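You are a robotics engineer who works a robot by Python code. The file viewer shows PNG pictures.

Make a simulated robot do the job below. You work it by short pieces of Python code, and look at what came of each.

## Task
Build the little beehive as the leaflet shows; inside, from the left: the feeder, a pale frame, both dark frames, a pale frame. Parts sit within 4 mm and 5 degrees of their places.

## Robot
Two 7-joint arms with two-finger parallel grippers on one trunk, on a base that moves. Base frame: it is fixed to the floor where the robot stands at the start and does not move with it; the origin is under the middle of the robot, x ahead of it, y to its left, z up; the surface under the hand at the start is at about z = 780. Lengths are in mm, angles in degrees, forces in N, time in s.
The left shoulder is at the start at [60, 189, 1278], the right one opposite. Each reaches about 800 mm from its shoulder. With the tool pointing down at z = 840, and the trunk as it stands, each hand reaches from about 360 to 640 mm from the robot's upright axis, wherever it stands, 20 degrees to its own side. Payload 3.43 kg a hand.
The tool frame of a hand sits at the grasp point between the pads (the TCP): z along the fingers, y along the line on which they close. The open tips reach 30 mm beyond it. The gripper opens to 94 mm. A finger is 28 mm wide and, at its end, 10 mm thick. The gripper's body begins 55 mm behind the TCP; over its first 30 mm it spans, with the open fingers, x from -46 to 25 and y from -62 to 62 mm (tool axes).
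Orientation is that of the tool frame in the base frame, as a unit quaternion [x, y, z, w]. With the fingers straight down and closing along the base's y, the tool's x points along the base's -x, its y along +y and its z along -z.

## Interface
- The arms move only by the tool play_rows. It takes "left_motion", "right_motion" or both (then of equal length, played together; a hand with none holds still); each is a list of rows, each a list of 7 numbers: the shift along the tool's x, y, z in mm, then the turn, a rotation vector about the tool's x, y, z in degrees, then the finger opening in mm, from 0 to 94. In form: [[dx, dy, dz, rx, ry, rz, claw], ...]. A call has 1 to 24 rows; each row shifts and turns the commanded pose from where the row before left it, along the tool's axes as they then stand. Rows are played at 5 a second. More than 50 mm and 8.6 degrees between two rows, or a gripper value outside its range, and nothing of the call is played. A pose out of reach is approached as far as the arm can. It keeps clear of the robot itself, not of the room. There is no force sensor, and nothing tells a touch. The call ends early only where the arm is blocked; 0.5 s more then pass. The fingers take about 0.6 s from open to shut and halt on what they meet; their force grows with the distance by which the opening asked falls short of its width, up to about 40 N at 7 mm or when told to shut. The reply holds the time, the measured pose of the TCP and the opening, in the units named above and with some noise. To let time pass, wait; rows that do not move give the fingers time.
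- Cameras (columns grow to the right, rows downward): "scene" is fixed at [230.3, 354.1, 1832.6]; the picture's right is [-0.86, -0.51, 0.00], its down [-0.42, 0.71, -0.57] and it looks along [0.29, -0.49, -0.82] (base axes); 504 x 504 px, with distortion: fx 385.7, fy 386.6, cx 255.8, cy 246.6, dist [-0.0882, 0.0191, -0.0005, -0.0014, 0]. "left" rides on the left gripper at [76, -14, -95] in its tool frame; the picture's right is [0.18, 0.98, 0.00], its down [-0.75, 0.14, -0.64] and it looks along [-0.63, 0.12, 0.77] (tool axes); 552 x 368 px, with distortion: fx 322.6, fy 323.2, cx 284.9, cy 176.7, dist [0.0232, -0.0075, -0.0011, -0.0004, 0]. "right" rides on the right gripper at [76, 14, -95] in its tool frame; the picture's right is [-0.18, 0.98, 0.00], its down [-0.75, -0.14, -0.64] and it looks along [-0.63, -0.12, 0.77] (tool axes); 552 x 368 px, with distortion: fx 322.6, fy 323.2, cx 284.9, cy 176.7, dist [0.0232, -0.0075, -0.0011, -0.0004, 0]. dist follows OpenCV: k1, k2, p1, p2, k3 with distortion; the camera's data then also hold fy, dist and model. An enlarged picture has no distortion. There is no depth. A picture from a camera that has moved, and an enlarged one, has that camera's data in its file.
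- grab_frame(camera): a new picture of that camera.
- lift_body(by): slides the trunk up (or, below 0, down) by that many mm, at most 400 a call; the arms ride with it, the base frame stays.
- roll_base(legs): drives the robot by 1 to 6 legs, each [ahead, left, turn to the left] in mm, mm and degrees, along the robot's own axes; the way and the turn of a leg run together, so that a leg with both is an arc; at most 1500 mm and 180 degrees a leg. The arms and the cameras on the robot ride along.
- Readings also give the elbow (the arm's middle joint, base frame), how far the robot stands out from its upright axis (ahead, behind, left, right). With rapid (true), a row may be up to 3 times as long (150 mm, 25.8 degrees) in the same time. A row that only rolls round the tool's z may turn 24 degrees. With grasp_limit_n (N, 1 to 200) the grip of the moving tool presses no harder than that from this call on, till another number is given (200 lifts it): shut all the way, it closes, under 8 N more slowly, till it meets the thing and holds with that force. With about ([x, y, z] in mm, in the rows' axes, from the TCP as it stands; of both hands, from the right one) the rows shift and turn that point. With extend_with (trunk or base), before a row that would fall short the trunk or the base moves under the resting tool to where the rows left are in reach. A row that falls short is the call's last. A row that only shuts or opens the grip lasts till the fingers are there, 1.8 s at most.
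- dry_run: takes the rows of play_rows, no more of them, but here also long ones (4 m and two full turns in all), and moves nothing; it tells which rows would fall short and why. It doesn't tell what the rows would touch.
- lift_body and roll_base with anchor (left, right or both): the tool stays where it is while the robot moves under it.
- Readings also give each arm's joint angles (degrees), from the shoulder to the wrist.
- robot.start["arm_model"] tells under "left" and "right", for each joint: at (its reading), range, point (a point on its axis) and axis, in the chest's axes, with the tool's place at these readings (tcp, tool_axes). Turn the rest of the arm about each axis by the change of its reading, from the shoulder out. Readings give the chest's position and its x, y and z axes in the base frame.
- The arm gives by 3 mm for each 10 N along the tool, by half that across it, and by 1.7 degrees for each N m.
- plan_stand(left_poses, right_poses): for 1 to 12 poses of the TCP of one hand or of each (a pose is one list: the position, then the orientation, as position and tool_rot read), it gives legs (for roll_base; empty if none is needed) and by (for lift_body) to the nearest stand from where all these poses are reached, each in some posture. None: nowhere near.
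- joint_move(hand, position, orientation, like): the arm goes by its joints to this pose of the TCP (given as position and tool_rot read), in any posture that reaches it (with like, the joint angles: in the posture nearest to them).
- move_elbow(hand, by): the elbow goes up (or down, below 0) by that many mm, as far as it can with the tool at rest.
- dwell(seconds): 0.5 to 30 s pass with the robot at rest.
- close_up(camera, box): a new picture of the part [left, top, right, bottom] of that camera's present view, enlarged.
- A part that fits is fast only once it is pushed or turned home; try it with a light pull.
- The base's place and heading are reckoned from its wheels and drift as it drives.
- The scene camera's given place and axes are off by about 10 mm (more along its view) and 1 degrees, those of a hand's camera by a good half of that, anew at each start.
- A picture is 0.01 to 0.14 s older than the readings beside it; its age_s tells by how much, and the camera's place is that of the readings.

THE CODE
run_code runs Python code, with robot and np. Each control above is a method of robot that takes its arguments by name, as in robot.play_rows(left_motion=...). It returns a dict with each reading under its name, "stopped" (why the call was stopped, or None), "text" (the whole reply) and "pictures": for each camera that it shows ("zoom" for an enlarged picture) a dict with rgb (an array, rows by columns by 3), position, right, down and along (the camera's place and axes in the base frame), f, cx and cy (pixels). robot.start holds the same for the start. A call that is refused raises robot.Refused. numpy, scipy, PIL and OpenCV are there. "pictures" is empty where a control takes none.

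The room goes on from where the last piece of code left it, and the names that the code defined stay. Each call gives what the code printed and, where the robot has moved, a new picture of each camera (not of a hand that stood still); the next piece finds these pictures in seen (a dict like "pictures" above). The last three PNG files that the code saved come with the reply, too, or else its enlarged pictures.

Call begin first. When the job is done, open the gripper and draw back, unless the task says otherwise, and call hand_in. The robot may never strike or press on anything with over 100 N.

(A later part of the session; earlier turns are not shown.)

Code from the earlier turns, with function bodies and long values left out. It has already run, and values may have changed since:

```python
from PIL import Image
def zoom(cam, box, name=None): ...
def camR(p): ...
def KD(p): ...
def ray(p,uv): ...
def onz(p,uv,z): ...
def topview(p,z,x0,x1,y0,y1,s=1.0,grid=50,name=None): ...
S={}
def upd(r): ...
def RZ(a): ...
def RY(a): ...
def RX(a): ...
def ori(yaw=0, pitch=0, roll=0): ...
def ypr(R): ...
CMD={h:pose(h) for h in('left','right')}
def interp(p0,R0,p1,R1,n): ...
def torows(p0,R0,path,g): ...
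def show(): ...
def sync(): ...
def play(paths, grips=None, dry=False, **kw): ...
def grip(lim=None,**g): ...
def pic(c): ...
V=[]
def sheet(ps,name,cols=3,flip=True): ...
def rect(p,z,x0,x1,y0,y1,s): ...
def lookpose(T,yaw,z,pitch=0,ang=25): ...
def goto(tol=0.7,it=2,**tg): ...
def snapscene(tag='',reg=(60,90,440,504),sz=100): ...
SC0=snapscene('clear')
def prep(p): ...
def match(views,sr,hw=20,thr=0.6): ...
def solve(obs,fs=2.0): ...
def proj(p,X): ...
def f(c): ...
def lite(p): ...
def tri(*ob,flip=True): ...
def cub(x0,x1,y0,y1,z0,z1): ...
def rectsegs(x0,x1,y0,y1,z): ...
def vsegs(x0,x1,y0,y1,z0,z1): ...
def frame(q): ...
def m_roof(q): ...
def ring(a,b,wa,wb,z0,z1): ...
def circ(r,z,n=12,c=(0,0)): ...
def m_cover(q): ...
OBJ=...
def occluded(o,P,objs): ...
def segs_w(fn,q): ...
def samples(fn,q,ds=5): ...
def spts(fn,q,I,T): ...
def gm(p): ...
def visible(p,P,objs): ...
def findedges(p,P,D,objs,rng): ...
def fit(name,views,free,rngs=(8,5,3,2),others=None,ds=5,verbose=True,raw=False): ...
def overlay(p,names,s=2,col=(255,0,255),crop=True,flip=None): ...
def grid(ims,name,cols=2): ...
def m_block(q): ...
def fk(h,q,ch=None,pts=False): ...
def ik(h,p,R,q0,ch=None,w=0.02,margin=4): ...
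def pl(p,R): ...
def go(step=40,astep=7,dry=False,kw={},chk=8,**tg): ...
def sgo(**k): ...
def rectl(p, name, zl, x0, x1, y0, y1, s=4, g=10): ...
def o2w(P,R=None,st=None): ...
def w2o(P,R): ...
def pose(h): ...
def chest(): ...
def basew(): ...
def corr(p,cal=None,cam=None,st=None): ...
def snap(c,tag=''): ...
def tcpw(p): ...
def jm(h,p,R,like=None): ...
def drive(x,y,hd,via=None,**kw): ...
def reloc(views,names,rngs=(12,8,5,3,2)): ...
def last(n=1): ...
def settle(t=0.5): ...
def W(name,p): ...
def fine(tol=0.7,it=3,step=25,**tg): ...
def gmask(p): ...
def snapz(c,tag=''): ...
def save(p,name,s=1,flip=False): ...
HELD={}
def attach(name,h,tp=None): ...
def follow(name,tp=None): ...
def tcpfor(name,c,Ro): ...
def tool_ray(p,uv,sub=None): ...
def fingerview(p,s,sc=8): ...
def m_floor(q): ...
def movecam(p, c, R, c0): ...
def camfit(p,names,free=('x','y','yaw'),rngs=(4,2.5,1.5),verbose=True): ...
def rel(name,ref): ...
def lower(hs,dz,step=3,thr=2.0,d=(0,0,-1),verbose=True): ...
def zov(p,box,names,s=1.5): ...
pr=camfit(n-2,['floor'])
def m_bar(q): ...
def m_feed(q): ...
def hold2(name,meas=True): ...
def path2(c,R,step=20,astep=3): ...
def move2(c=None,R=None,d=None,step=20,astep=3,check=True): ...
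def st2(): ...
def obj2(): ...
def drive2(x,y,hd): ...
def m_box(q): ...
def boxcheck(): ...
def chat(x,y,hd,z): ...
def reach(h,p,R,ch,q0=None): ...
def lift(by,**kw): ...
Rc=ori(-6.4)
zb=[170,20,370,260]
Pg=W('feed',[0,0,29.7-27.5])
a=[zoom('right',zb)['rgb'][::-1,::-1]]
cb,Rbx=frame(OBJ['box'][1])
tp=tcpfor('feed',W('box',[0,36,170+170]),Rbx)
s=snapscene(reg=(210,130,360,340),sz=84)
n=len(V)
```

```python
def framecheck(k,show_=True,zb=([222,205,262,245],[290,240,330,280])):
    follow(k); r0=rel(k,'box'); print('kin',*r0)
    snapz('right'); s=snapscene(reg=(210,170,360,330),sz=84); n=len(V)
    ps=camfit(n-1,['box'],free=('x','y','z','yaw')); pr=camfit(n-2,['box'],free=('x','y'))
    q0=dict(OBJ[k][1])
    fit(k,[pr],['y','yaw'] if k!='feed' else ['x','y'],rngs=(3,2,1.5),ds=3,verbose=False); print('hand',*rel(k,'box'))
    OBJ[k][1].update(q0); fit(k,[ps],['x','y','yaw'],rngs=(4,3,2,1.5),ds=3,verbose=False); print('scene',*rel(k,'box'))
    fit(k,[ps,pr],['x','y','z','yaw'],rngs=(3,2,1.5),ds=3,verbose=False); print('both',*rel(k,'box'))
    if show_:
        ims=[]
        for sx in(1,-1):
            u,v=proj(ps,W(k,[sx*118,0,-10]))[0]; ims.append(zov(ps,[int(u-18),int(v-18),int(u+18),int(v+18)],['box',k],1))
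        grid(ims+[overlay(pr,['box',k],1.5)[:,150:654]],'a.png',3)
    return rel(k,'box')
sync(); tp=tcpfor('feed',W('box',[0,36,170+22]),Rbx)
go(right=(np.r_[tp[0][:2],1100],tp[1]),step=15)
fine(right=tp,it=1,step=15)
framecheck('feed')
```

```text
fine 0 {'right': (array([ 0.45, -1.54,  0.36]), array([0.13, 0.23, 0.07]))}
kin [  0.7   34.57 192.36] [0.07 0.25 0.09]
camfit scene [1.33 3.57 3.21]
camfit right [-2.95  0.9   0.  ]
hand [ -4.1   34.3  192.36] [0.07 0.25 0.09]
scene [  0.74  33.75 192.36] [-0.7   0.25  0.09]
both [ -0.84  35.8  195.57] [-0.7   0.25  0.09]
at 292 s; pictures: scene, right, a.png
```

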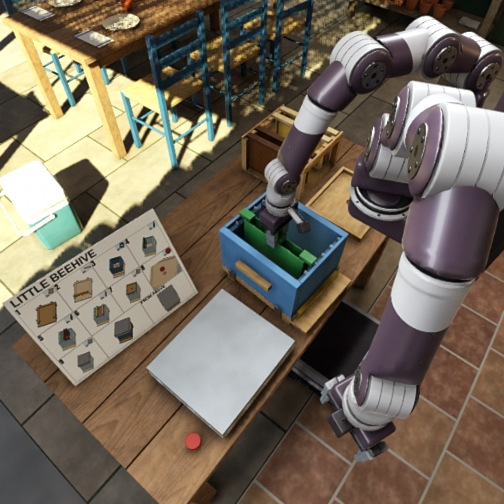

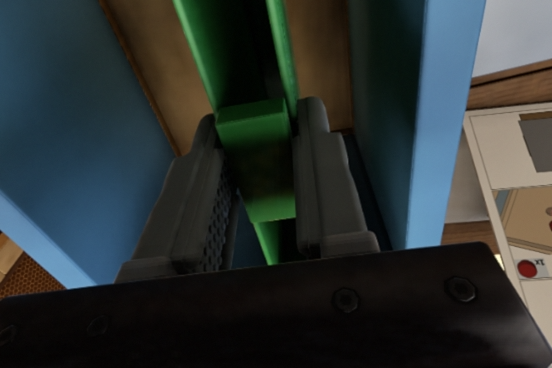

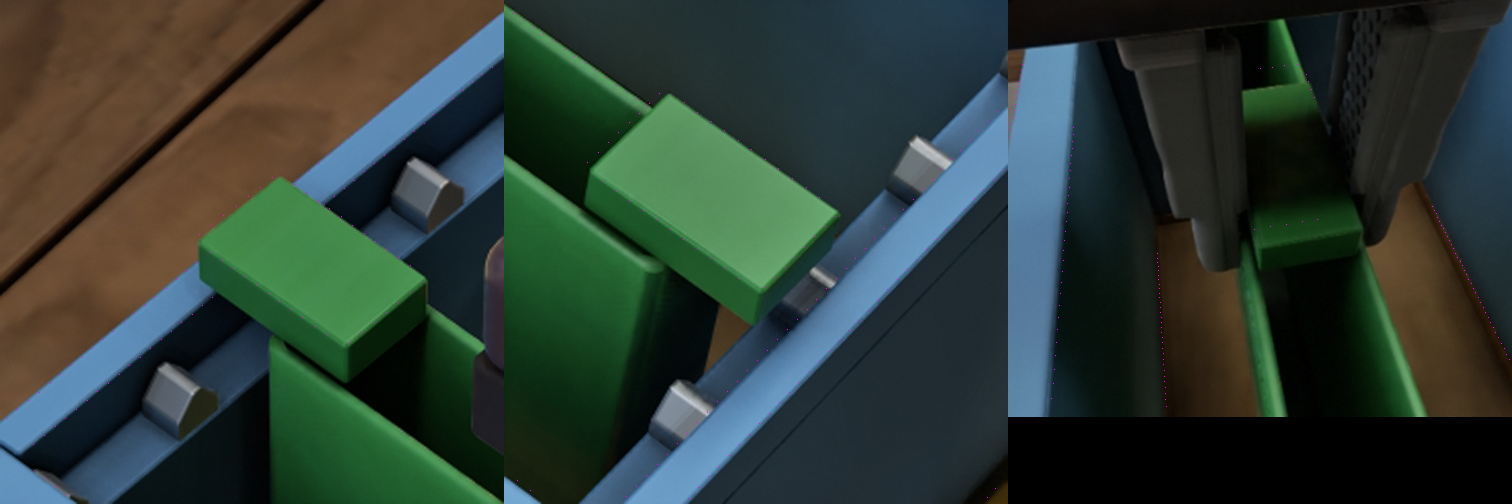

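```python
def lugs(k,name='a.png'):
    follow(k); ims=[]; ps=corr(lite(SC0))
    for sx in(1,-1):
        u,v=proj(ps,W(k,[sx*118,0,-5]))[0]; ims.append(zoom('scene',[int(u-16),int(v-16),int(u+16),int(v+16)])['rgb'])
    return ims
sync(); go(right=(CMD['right'][0]+Rbx.apply([0,1,-7]),None),step=4); follow('feed'); print(rel('feed','box'))
a=lugs('feed')
ok=lower(['right'],15,5,thr=2.8); follow('feed'); print(rel('feed','box'))
grid(a+lugs('feed'),'a.png')
```

```text
(array([  0.92,  35.02, 185.26]), array([0.07, 0.25, 0.09]))
5.0 ('r', array([ 508.9, -232.6, 1007.6]), array([-1.5, -0.7, -0.8]), array([0., 0., 0.]))
10.0 ('r', array([ 509.8, -231.4, 1003.6]), array([-0.6,  0.5,  0.2]), array([0., 0., 0.]))
15.0 ('r', array([ 509.8, -231.1,  999.6]), array([-0.6,  0.8,  1.2]), array([-0. , -0.3,  0.2]))
(array([  0.19,  35.69, 171.46]), array([ 0.3 , -0.1 ,  0.12]))
at 294 s; pictures: scene, right, a.png
```

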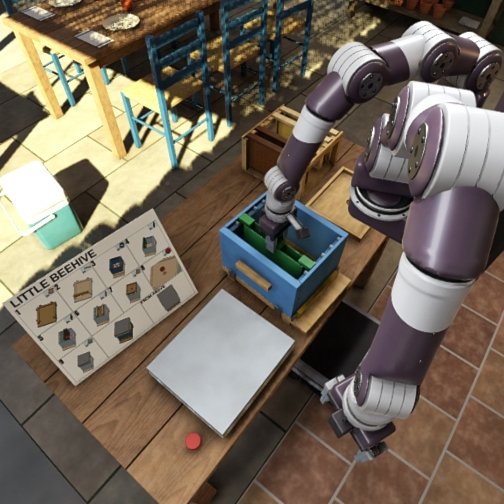

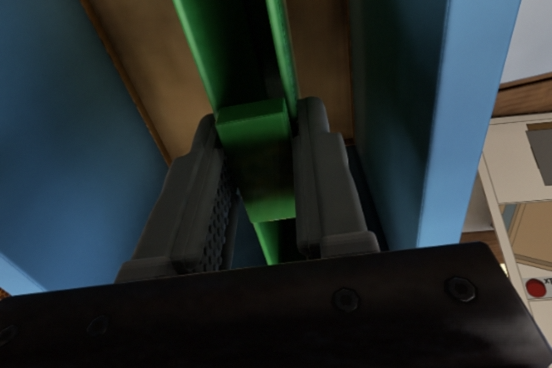

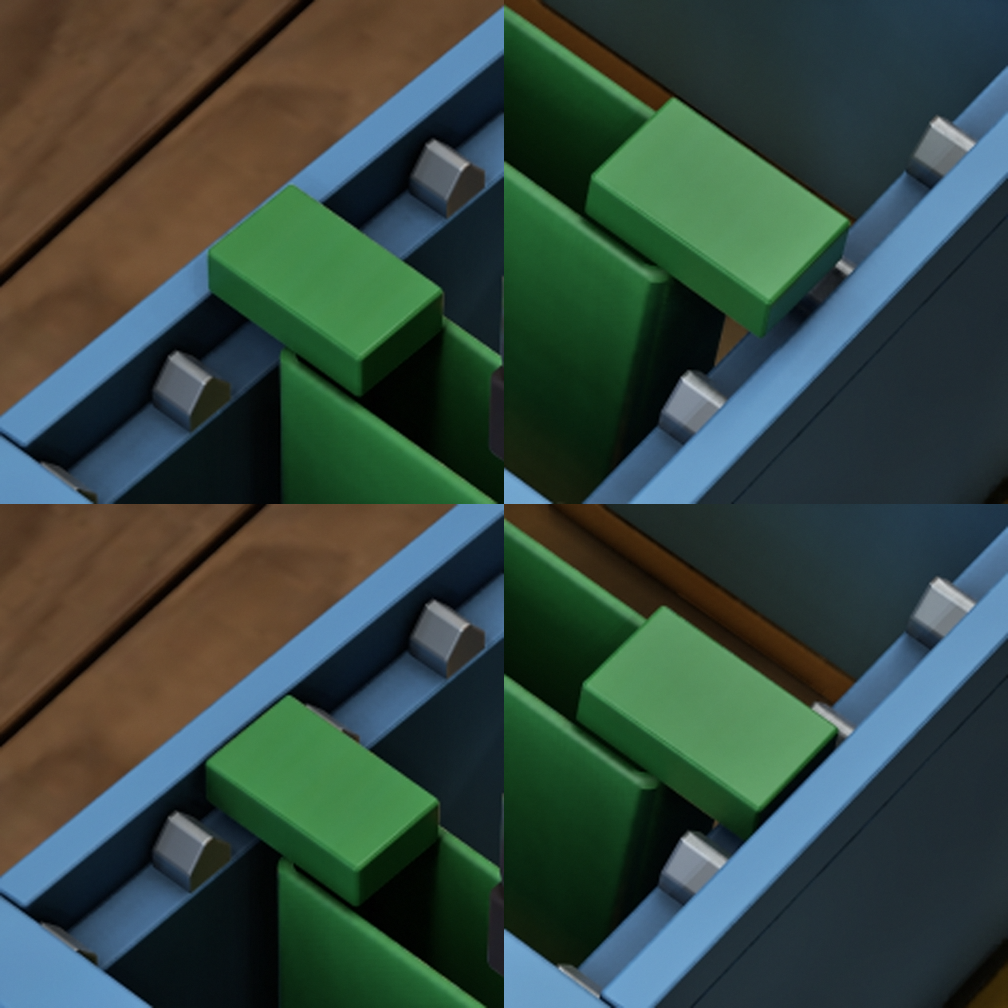

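```python
ok=lower(['right'],12,3,thr=2.2); follow('feed'); print(rel('feed','box'))
zrest=pose('right')[0][2]; dz=HELD['feed'][1][2]; print(zrest,dz)
grip(right=38); settle(); sync(); p,R=pose('right'); print(p)
a=lugs('feed')
go(right=(p+[0,0,19.0],None),step=6); settle(); print(pose('right')[0]-p)
grip(right=0,lim=200); settle(); print(S['right_grip_width'],pose('right')[0]-p)
grid(a+[zoom('right',zb)['rgb'][::-1,::-1]],'a.png',3)
```

```text
3.0 ('r', array([ 509.3, -229.9,  996. ]), array([-0.5,  1.2, -0.6]), array([ 0.2, -0.5,  0.4]))
6.0 ('r', array([ 509.5, -229.3,  993.3]), array([-0.2,  1.8, -0.3]), array([ 0.1, -0.2,  0.1]))
9.0 ('r', array([ 509.6, -229.5,  993.3]), array([-0.1,  1.6,  2.7]), array([-0. , -0.3,  0.1]))
contact
(array([ -0.22,  37.24, 165.16]), array([ 0.19, -0.1 ,  0.12]))
993.3 3.263782714549988
[ 508.78 -230.92  988.7 ]
[ 0.98  0.92 17.7 ]
29.2 [ 0.38  0.91 18.8 ]
at 300 s; pictures: scene, right, a.png
```

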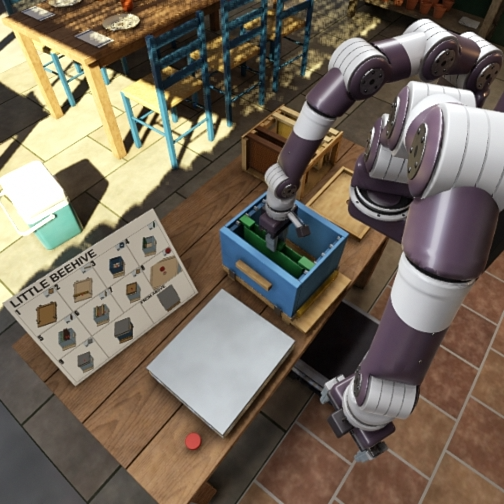

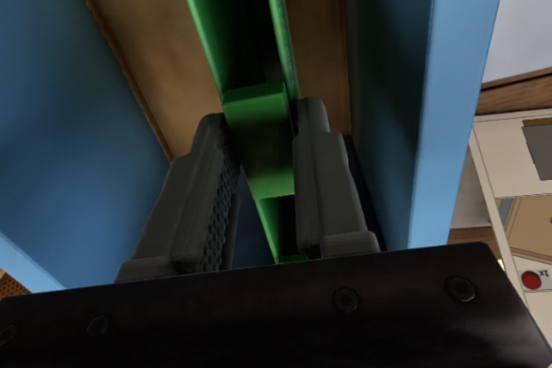

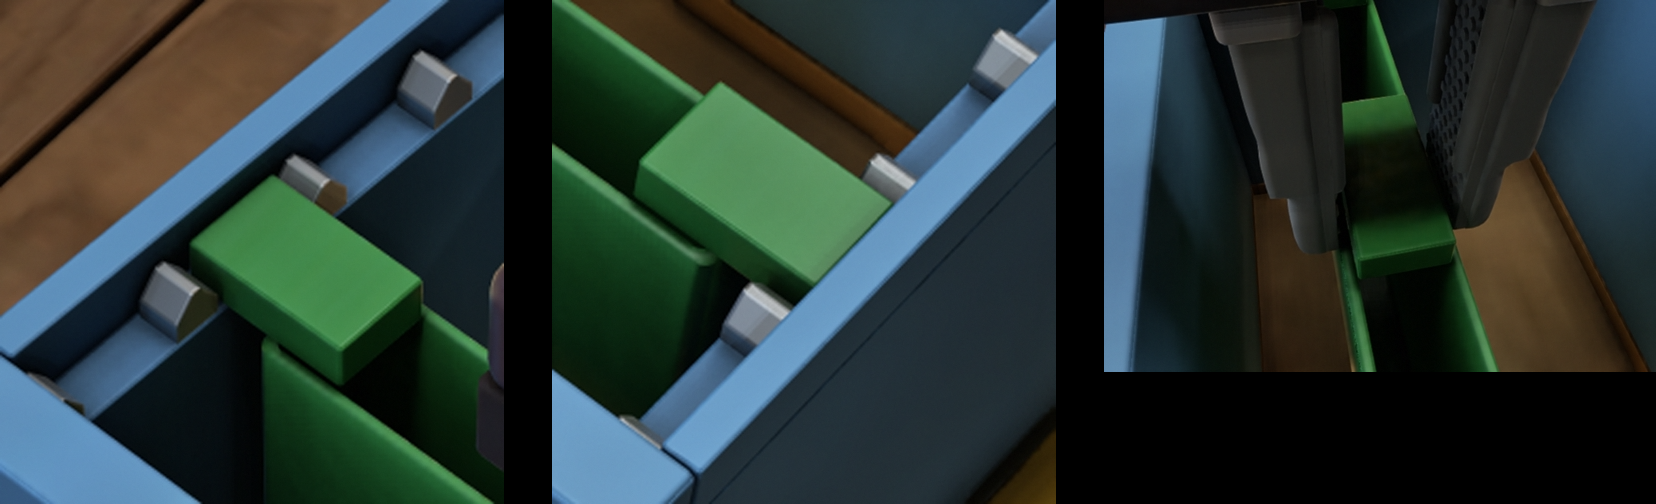

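```python
grip(right=36); settle(); sync()
for k in range(3):
    p=pose('right')[0]
    if abs(p[2]-1011.2)<0.7: break
    sync(); go(right=(np.r_[p[:2],1011.2],None)); settle(); print(pose('right')[0])
grip(right=0,lim=200); settle(); print(S['right_grip_width'],pose('right')[0])
save(zoom('right',zb),'a.png',1,True)
```

```text
[ 509.6 -231.9 1012.3]
[ 509.88 -230.99 1011.5 ]
23.3 [ 509.07 -230.51 1010.7 ]
at 304 s; pictures: scene, right, a.png
```

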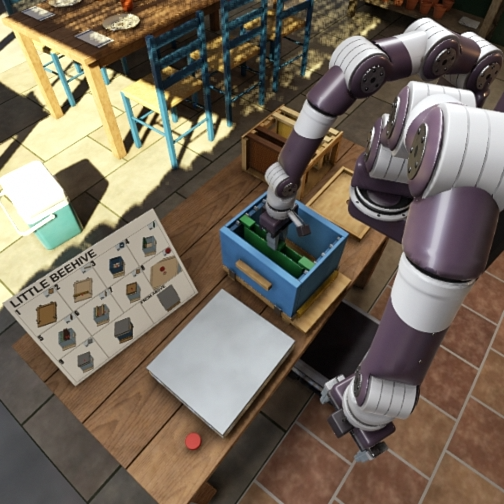

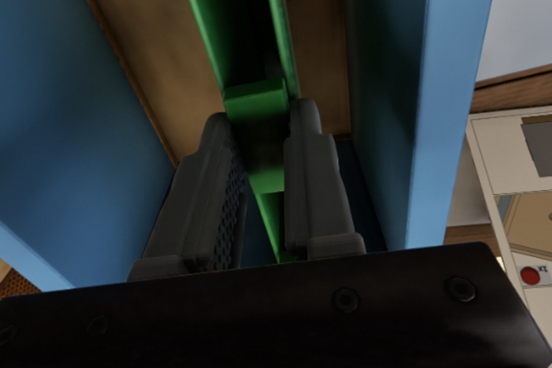

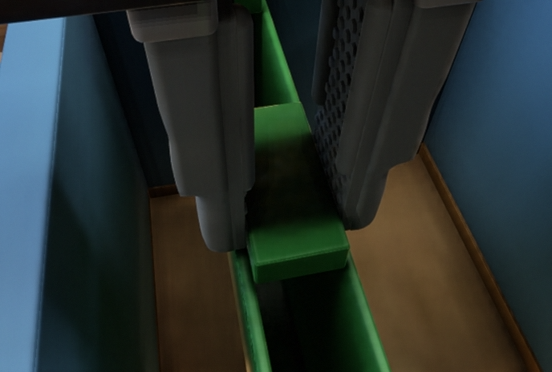

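```python
sync(); p0=pose('right')[0].copy()
c=W('box',[0,36,165.2]); OBJ['feed'][1].update(x=c[0],y=c[1],z=c[2],yaw=-10.1,rx=0,ry=0); attach('feed','right'); print(HELD['feed'][1])
go(right=(p0+[0,0,18],None),step=6); print(pose('right')[0]-p0,S['right_grip_width'])
go(right=(p0+Rbx.apply([0,35.5,18]),None),step=8); settle(); follow('feed'); print(rel('feed','box'))
a=lugs('feed')
ok=lower(['right'],10,5,thr=2.8); follow('feed'); print(rel('feed','box'))
grid(a+lugs('feed'),'a.png')
```

```text
[-1.58  1.18 20.63]
[ 0.72 -0.99 18.6 ] 23.3
(array([  0.38,  71.33, 181.89]), array([ 0.  ,  0.08, -0.35]))
5.0 ('r', array([ 517. , -195.1, 1023.7]), array([1.3, 0.5, 1.3]), array([-0.3,  0.1,  0. ]))
10.0 ('r', array([ 516.9, -194.4, 1018.4]), array([1.2, 1.3, 1. ]), array([-0.3,  0.1,  0. ]))
(array([  1.3 ,  72.84, 172.89]), array([ 0.  ,  0.08, -0.35]))
at 308 s; pictures: scene, right, a.png
```

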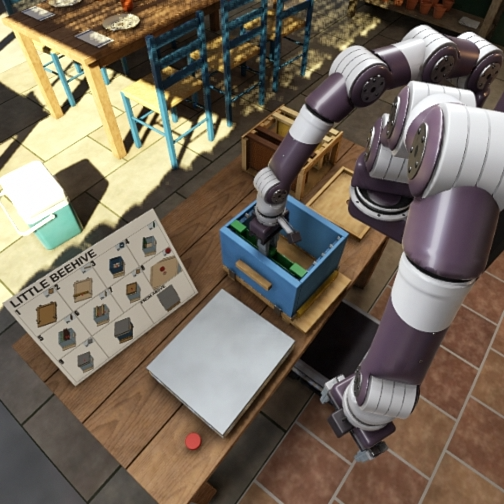

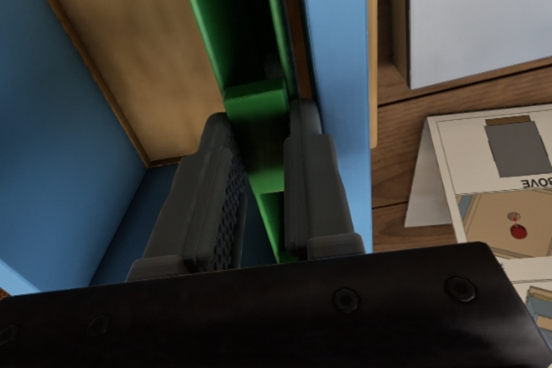

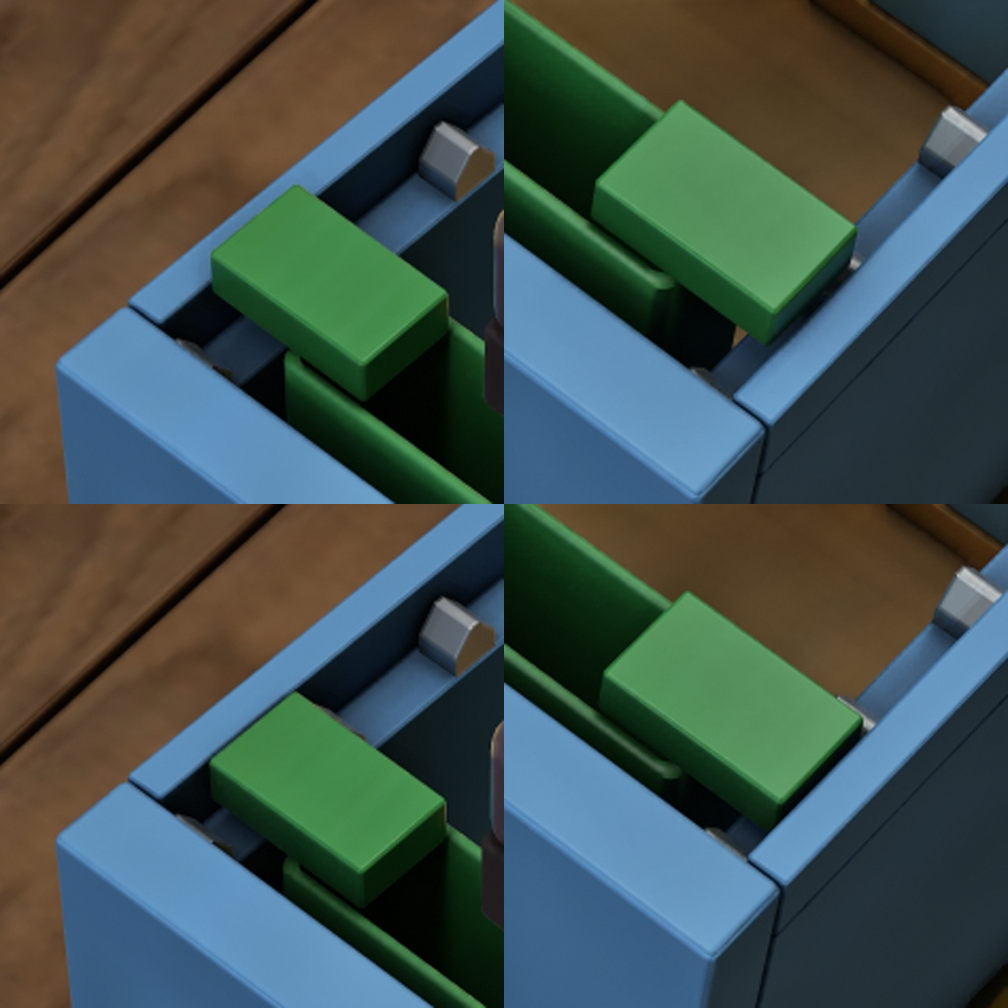

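```python
go(right=(CMD['right'][0]+Rbx.apply([-0.5,-0.8,-8.5]),None),step=3); follow('feed'); print(rel('feed','box'),pose('right')[0]-CMD['right'][0])
grip(right=26.5); settle(); print(S['right_grip_width'],pose('right')[0]-CMD['right'][0])
a=lugs('feed')
go(right=(CMD['right'][0]+[0,0,30],None),step=5)
ps=corr(lite(SC0))
del HELD['feed']; c=W('box',[0,72,165.2]); OBJ['feed'][1].update(x=c[0],y=c[1],z=c[2],yaw=-10.1,rx=0,ry=0)
def lugs(k):
    if k in HELD: follow(k)
    ims=[]; ps=corr(lite(SC0))
    for sx in(1,-1):
        u,v=proj(ps,W(k,[sx*118,0,-5]))[0]; ims.append(zoom('scene',[int(u-16),int(v-16),int(u+16),int(v+16)])['rgb'])
    return ims
grid(a+lugs('feed'),'a.png')
go(right=(CMD['right'][0]+[0,0,60],None)); grip(right=94)
sgo(right=(W('box',[-90,20,300]),None)); settle(); snapz('right')
pr=camfit(len(V)-1,['box']); fit('feed',[pr],['x','y','yaw','z'],rngs=(2,1.5),ds=3); print(rel('feed','box'))
save(overlay(pr,['box','feed'],2),'b.png')
```

```text
(array([  0.52,  73.33, 169.52]), array([ 0.11, -0.42,  0.39])) [1.29 2.29 4.8 ]
26.1 [ 0.95 -0.52  3.9 ]
right hand would fall short: row 14, 15, 16, 17, 18, 19, 20 (row 14: the arm would meet the robot's body; short by 4.0 mm and 0.0 degrees; no clear posture reaches the last pose from here; it does with the base -100.0 mm ahead and 0.0 to the left; it does with the tool turned by [-8.0, 13.0, 0.0] degrees about the base axes; with extend_with the robot looks for a place from which the rows are in reach)
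Traceback (most recent call last):
  File "code67", line 16, in <module>
    sgo(right=(W('box',[-90,20,300]),None)); settle(); snapz('right')
    ~~~^^^^^^^^^^^^^^^^^^^^^^^^^^^^^^^^^^^^
  File "code22", line 19, in sgo
    if 'every row' not in d['text']: print(d['text']); raise RuntimeError('reach')
                                                       ^^^^^^^^^^^^^^^^^^^^^^^^^^^
RuntimeError: reach
at 314 s; pictures: scene, right, a.png
```

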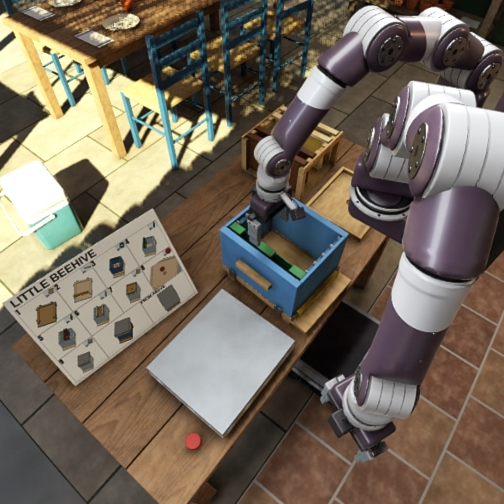

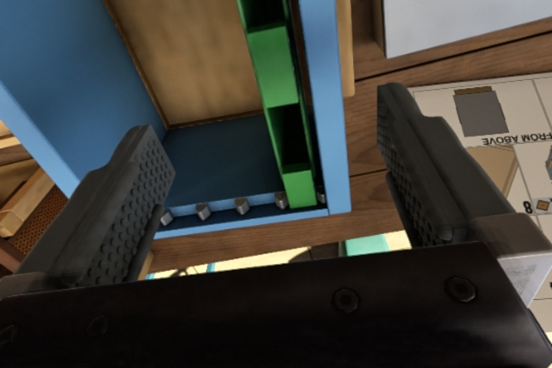

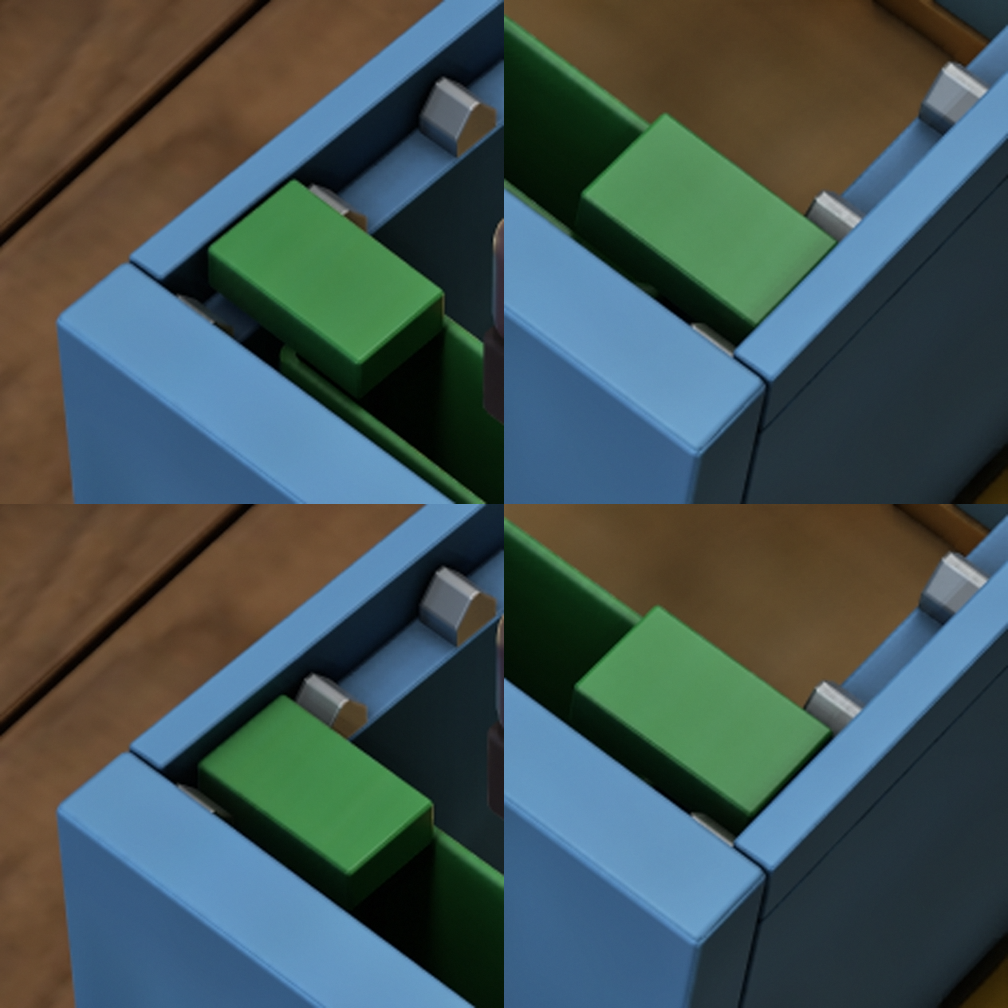

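```python
def seat(keys,hand=True):
    if hand: snapz('right')
    s=snapscene(reg=(210,170,360,330),sz=84); n=len(V)
    ps=camfit(n-1,['box'],free=('x','y','z','yaw')); vs=[ps]
    if hand: vs.append(camfit(n-2,['box'],free=('x','y','yaw')))
    for k in keys:
        fit(k,vs,['x','y','yaw','z'],rngs=(2.5,1.5),ds=3,verbose=False); print(k,*rel(k,'box'))
    return vs
vs=seat(['feed']); print(rel('box','floor'))
grid([overlay(vs[1],['box','feed'],1.5),zov(vs[0],[215,190,355,330],['box','feed'],1.5)],'a.png')
```

```text
camfit scene [-0.47  4.92  3.73]
camfit right [0.98 0.94 0.  ]
feed [ -0.02  74.48 165.59] [-0.1  0.   0. ]
(array([ 0.3, -0.2, 46.2]), array([0.1, 0. , 0. ]))
at 314 s; pictures: a.png
```

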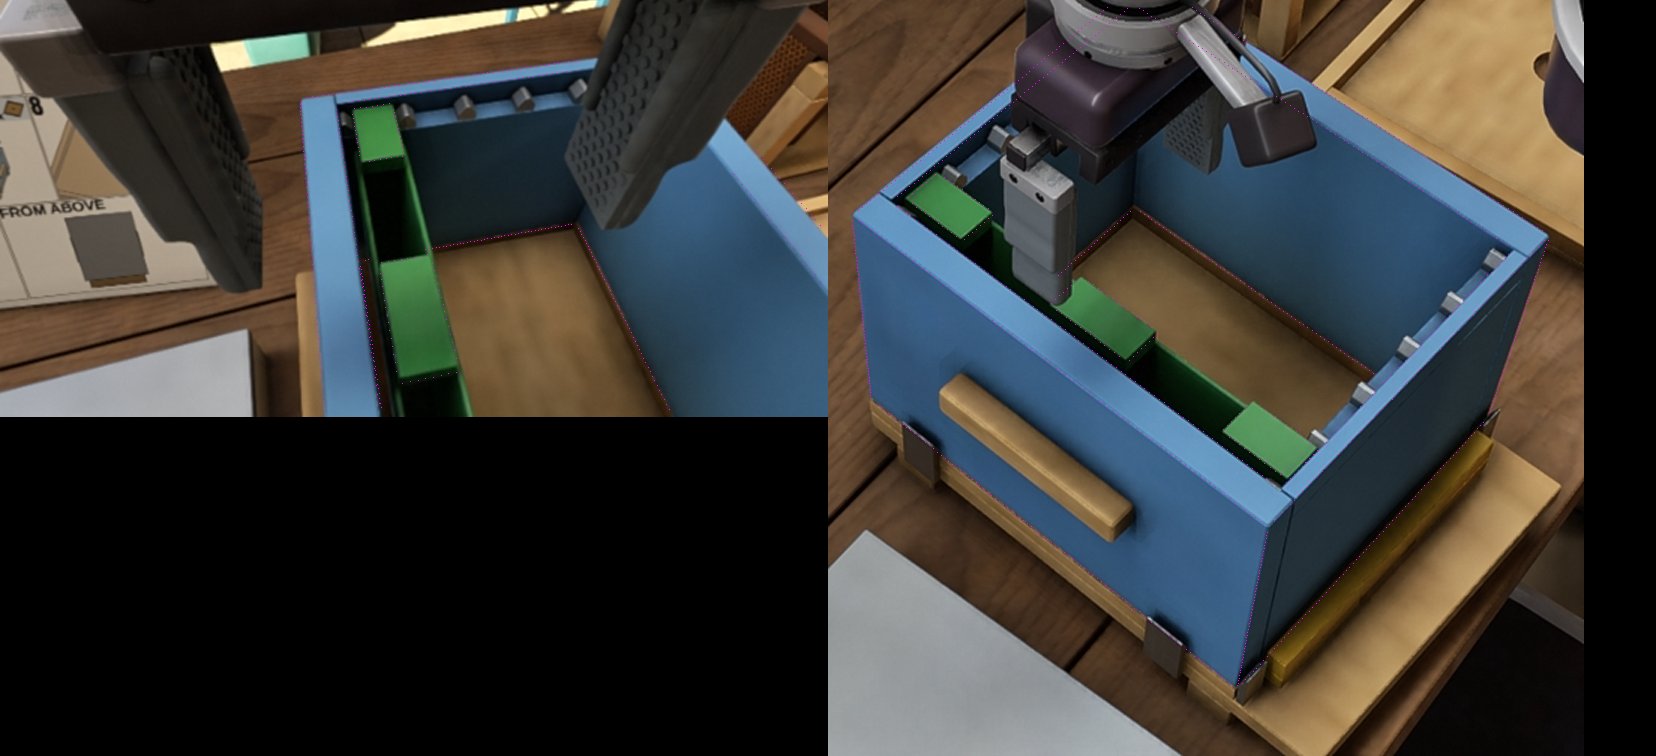

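```python
for k in('d1','d2','p1','p2'): OBJ[k][1]['x']+=1; OBJ[k][1]['y']+=1.5; OBJ[k][1]['z']=943.
def pickframe(k,depth=14):
    sync(); Rc=ori(-6.4)
    go(right=(np.r_[CMD['right'][0][:2],1100],None))
    sgo(right=(np.r_[W(k,[-40,0,0])[:2],1080],Rc)); grip(right=42)
    sgo(right=(W(k,[0,0,48]),Rc)); settle(); snapz('right')
    q0=dict(OBJ[k][1]); fit(k,last(1),['y','yaw'],rngs=(3,2,1.5),ds=2)
    a=[overlay(len(V)-1,[k],1.5)[:,150:700]]
    Pg=W(k,[0,0,29.7-depth])
    sync(); go(right=(Pg,Rc),step=8); settle()
    if np.linalg.norm(pose('right')[0]-Pg)>1.6: sync(); go(right=(Pg,Rc)); settle()
    grip(right=0,lim=200); settle(); sync(); print('grip',pose('right')[0]-Pg,S['right_grip_width'])
    attach(k,'right'); h,c,R=HELD[k]; c=c.copy(); c[1]=0; HELD[k]=(h,c,R)
    a.append(zoom('right',zb)['rgb'][::-1,::-1])
    go(right=(CMD['right'][0]+[0,0,12],None),step=6); settle(3); a.append(zoom('right',zb)['rgb'][::-1,::-1]); print(S['right_grip_width'])
    grid(a,'a.png',3)
pickframe('d1')
```

```text
d1 {'x': 726.6, 'y': -609.6, 'z': 943.0, 'yaw': -6.0, 'L': 250.0, 'W': 24.0, 't': 12.0, 'e': 40.0, 'm': 25.0}
   [(154, 0.2)]
grip [-0.78  0.11  0.8 ] 23.4
23.4
at 328 s; pictures: scene, right, a.png
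```

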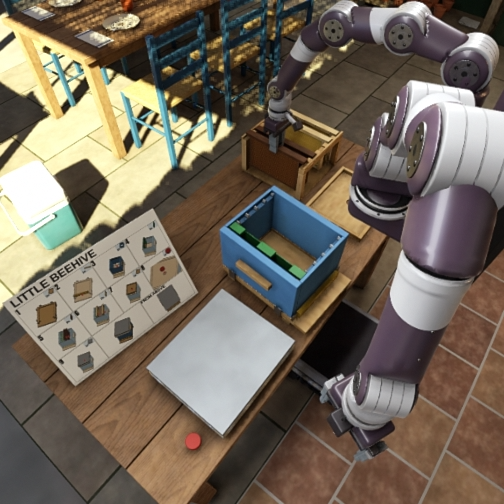

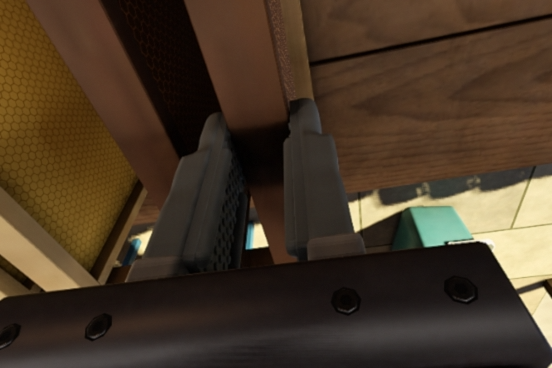

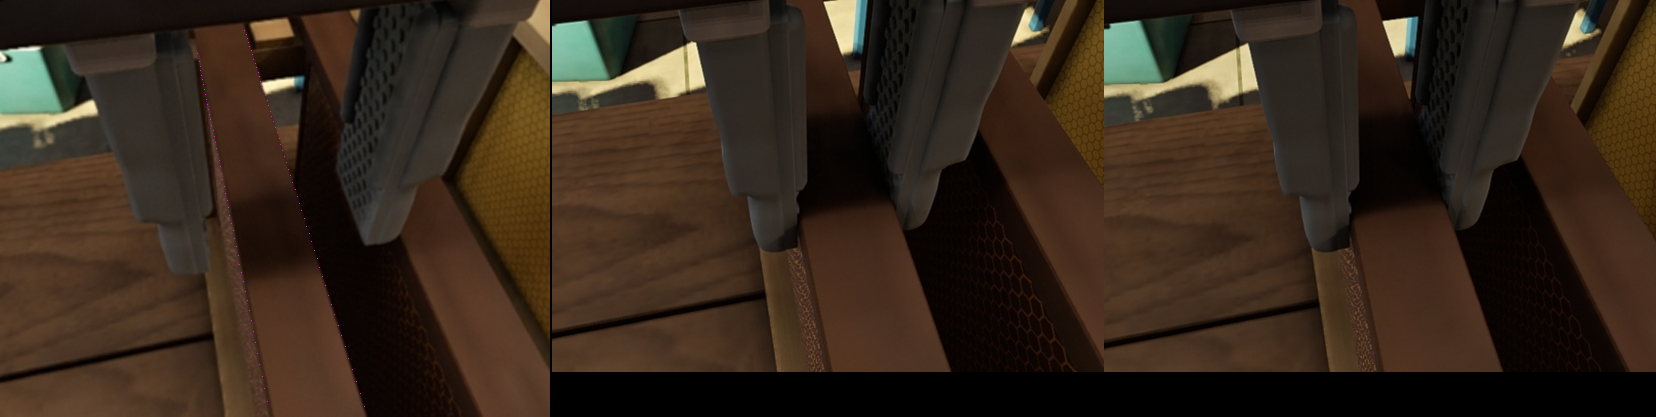

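```python
def carry(k,y):
    dz=HELD[k][1][2]
    sgo(right=(np.r_[CMD['right'][0][:2],1110+dz],None),step=14); assert S['right_grip_width']>20
    tp=tcpfor(k,W('box',[0,y,170+165]),Rbx)
    sgo(right=([640,-570,tp[0][2]],None),step=16); assert S['right_grip_width']>20
    sgo(right=([555,-450,tp[0][2]],tp[1]),step=16); assert S['right_grip_width']>20
    sgo(right=tp,step=16); settle(); assert S['right_grip_width']>20
    follow(k); print('above',*rel(k,'box'))
    save(zov(corr(dict(lite(SC0))),[210,130,360,300],['box',k],1.5),'b.png')
def descend(k,y):
    sync(); tp=tcpfor(k,W('box',[0,y,170+22]),Rbx)
    go(right=(np.r_[tp[0][:2],CMD['right'][0][2]-40],tp[1]),step=12,chk=5)
    go(right=tp,step=12); settle()
    return framecheck(k)
carry('d1',0)
```

```text
above [  0.88   1.04 334.12] [0.19 0.14 0.22]
at 338 s; pictures: scene, right, b.png
```

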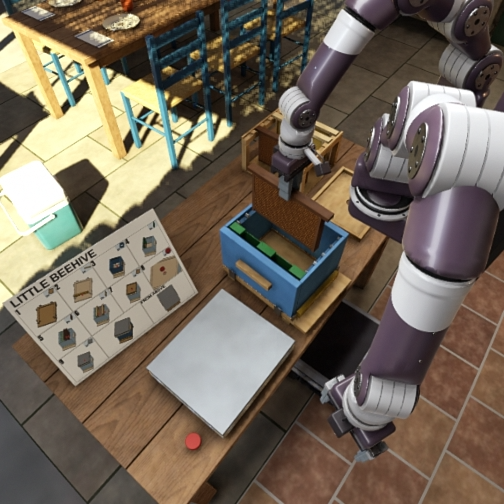

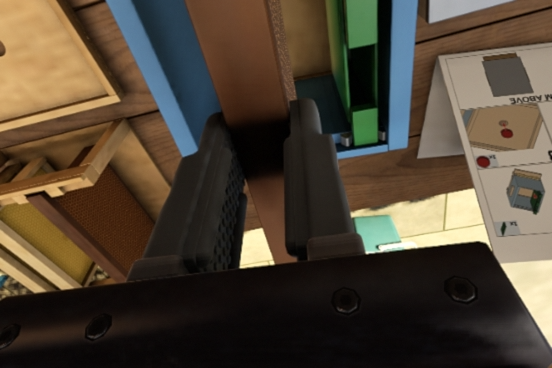

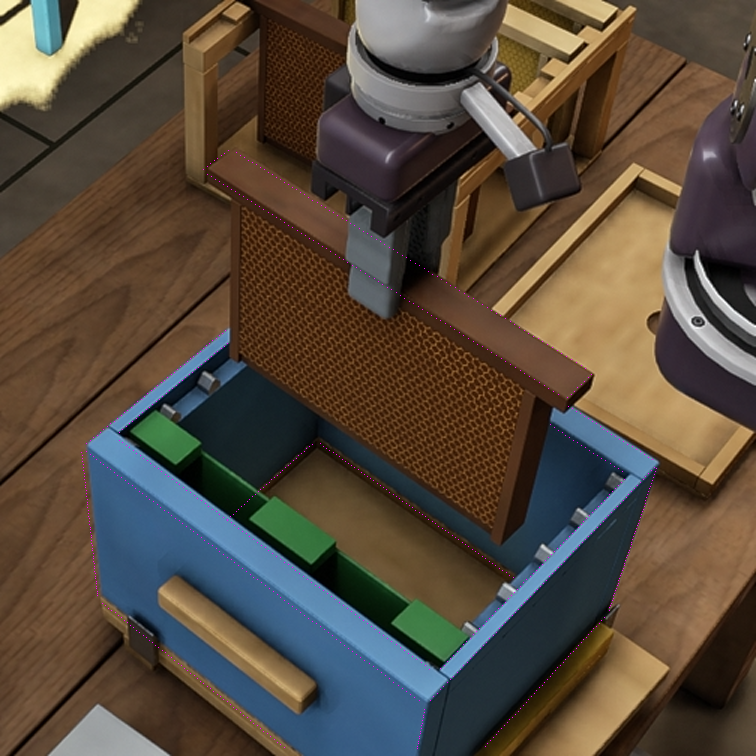

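```python
r=descend('d1',0)
```

```text
kin [ -0.87   0.2  191.82] [-0.38  0.01 -0.  ]
camfit scene [-0.78  4.47  3.2 ]
camfit right [12.75  0.37  0.  ]
hand [ -0.96   0.7  191.82] [ 2.17  0.01 -0.  ]
scene [ -0.48   1.98 191.82] [-0.94  0.01 -0.  ]
both [ -2.96   5.68 197.24] [-0.94  0.01 -0.  ]
at 342 s; pictures: scene, right, a.png
```

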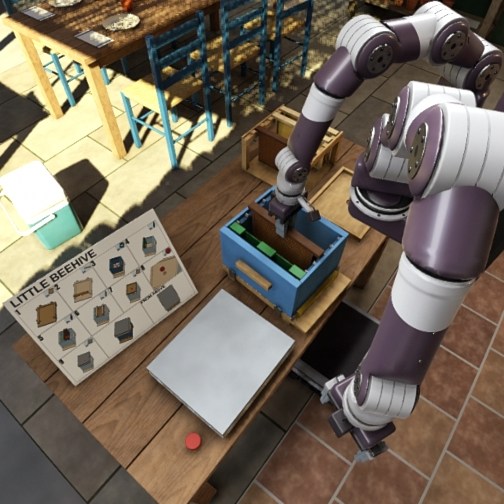

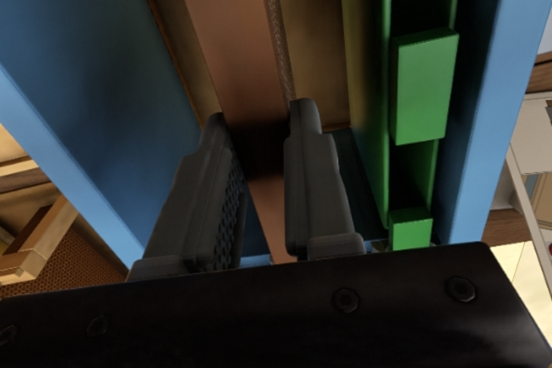

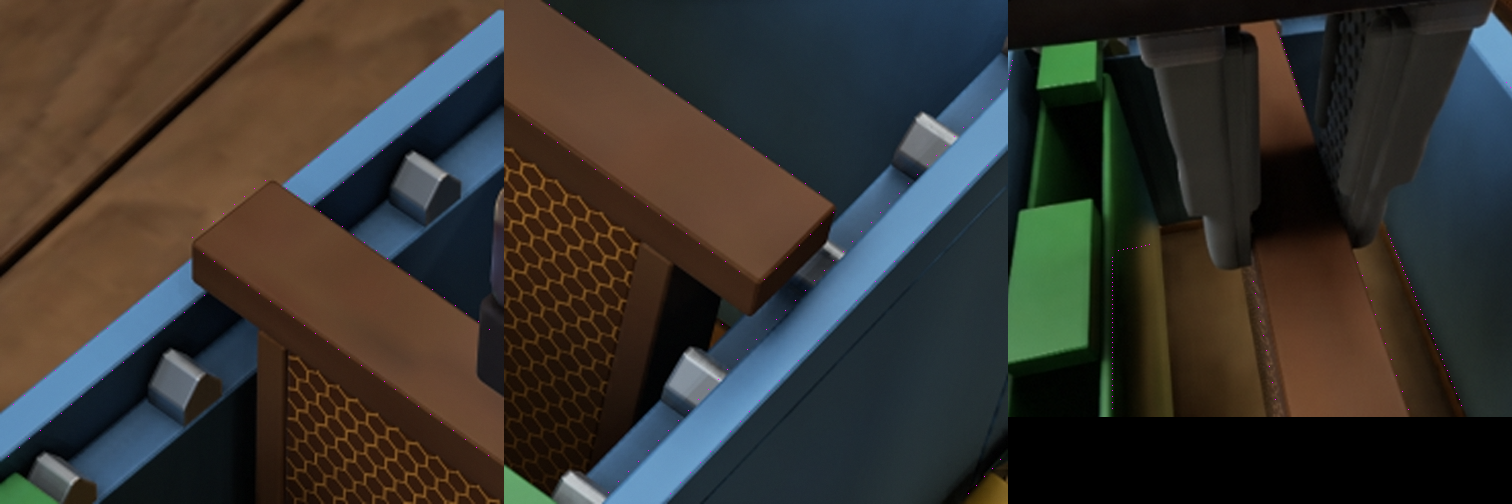

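```python
def insert(k,dx,dy,total=30):
    go(right=(CMD['right'][0]+Rbx.apply([dx,dy,-7]),None),step=4); follow(k); print(*rel(k,'box'))
    go(right=(CMD['right'][0]+[0,0,-7],None),step=4); follow(k); print(*rel(k,'box'),pose('right')[0]-CMD['right'][0])
    if rel(k,'box')[0][2]>180.5: 
        print('high'); grid(lugs(k),'a.png'); return
    ok=lower(['right'],15,3.75,thr=2.2); follow(k); print(*rel(k,'box'))
    grid(lugs(k),'a.png')
def release(k,y,w=28):
    a=lugs(k)
    grip(right=w); settle(); print(S['right_grip_width'],pose('right')[0]-CMD['right'][0])
    go(right=(CMD['right'][0]+[0,0,30],None),step=5)
    del HELD[k]; c=W('box',[0,y,165.5]); OBJ[k][1].update(x=c[0],y=c[1],z=c[2],yaw=-10.1,rx=0,ry=0)
    grid(a+lugs(k),'a.png')
    go(right=(CMD['right'][0]+[0,0,70],None)); grip(right=94); settle()
    vs=seat([k]); save(overlay(vs[1],['box',k],1.5),'b.png')
insert('d1',0.7,-0.7)
```

```text
[  1.6    0.59 186.62] [-0.38  0.01 -0.  ]
[  1.6    0.2  179.83] [-0.26 -0.81 -0.15] [0.82 0.81 1.82]
3.8 ('r', array([ 504.9, -266. , 1018.7]), array([-0.3, -1.2,  1.2]), array([-0.2, -0.7, -0. ]))
7.5 ('r', array([ 503.8, -265.3, 1011.1]), array([-1.4, -0.5, -2.6]), array([-0.3,  0.4,  0.4]))
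11.2 ('r', array([ 504. , -265.3, 1009.7]), array([-1.2, -0.5, -0.2]), array([-0.2,  0.6,  0.4]))
15.0 ('r', array([ 503.9, -265.4, 1006. ]), array([-1.3, -0.6, -0.2]), array([-0.3,  0.7,  0.3]))
[  0.02  -0.71 164.61] [ 0.31  0.66 -0.41]
at 346 s; pictures: scene, right, a.png
```

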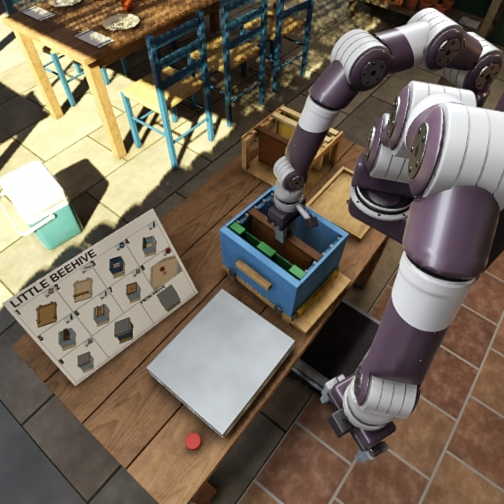

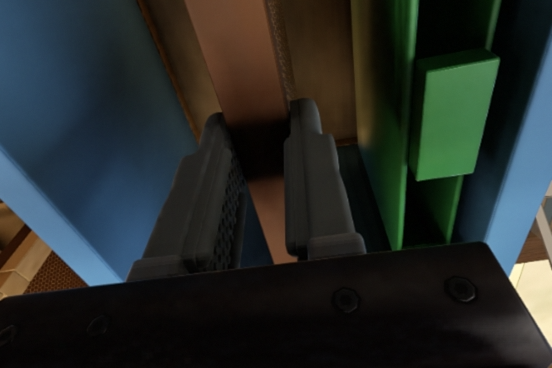

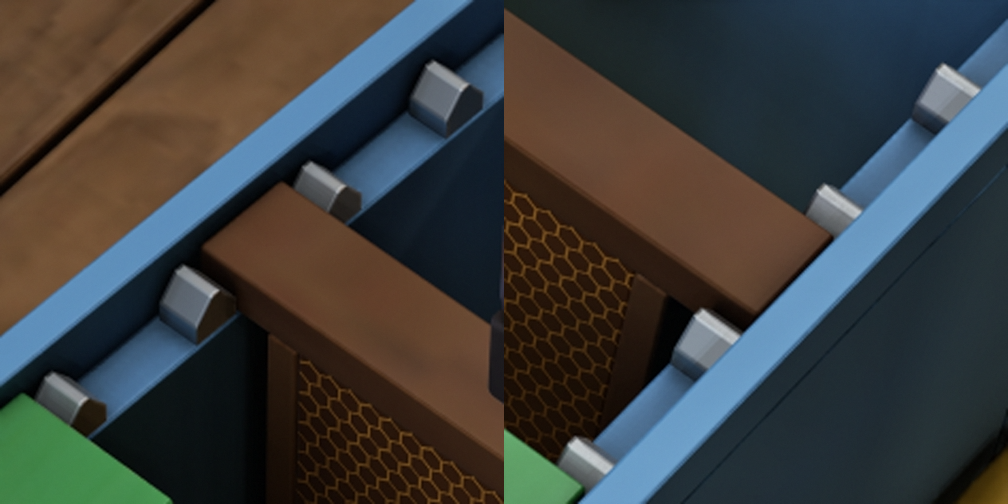

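```python
release('d1',0,32)
Image.open('a.png').save('c.png')
pickframe('d2')
```

```text
32.1 [ 0.02  1.   -0.18]
camfit scene [-0.53  4.66  3.36]
camfit right [-0.91  0.82  0.  ]
d1 [  0.09   0.87 164.84] [-0.22  0.    0.  ]
d2 {'x': 721.0, 'y': -661.2, 'z': 943.0, 'yaw': -6.1, 'L': 250.0, 'W': 24.0, 't': 12.0, 'e': 40.0, 'm': 25.0}
   [(156, 0.2)]
grip [-0.16  0.58  0.8 ] 23.8
23.8
at 365 s; pictures: scene, right, b.png, c.png, a.png
```

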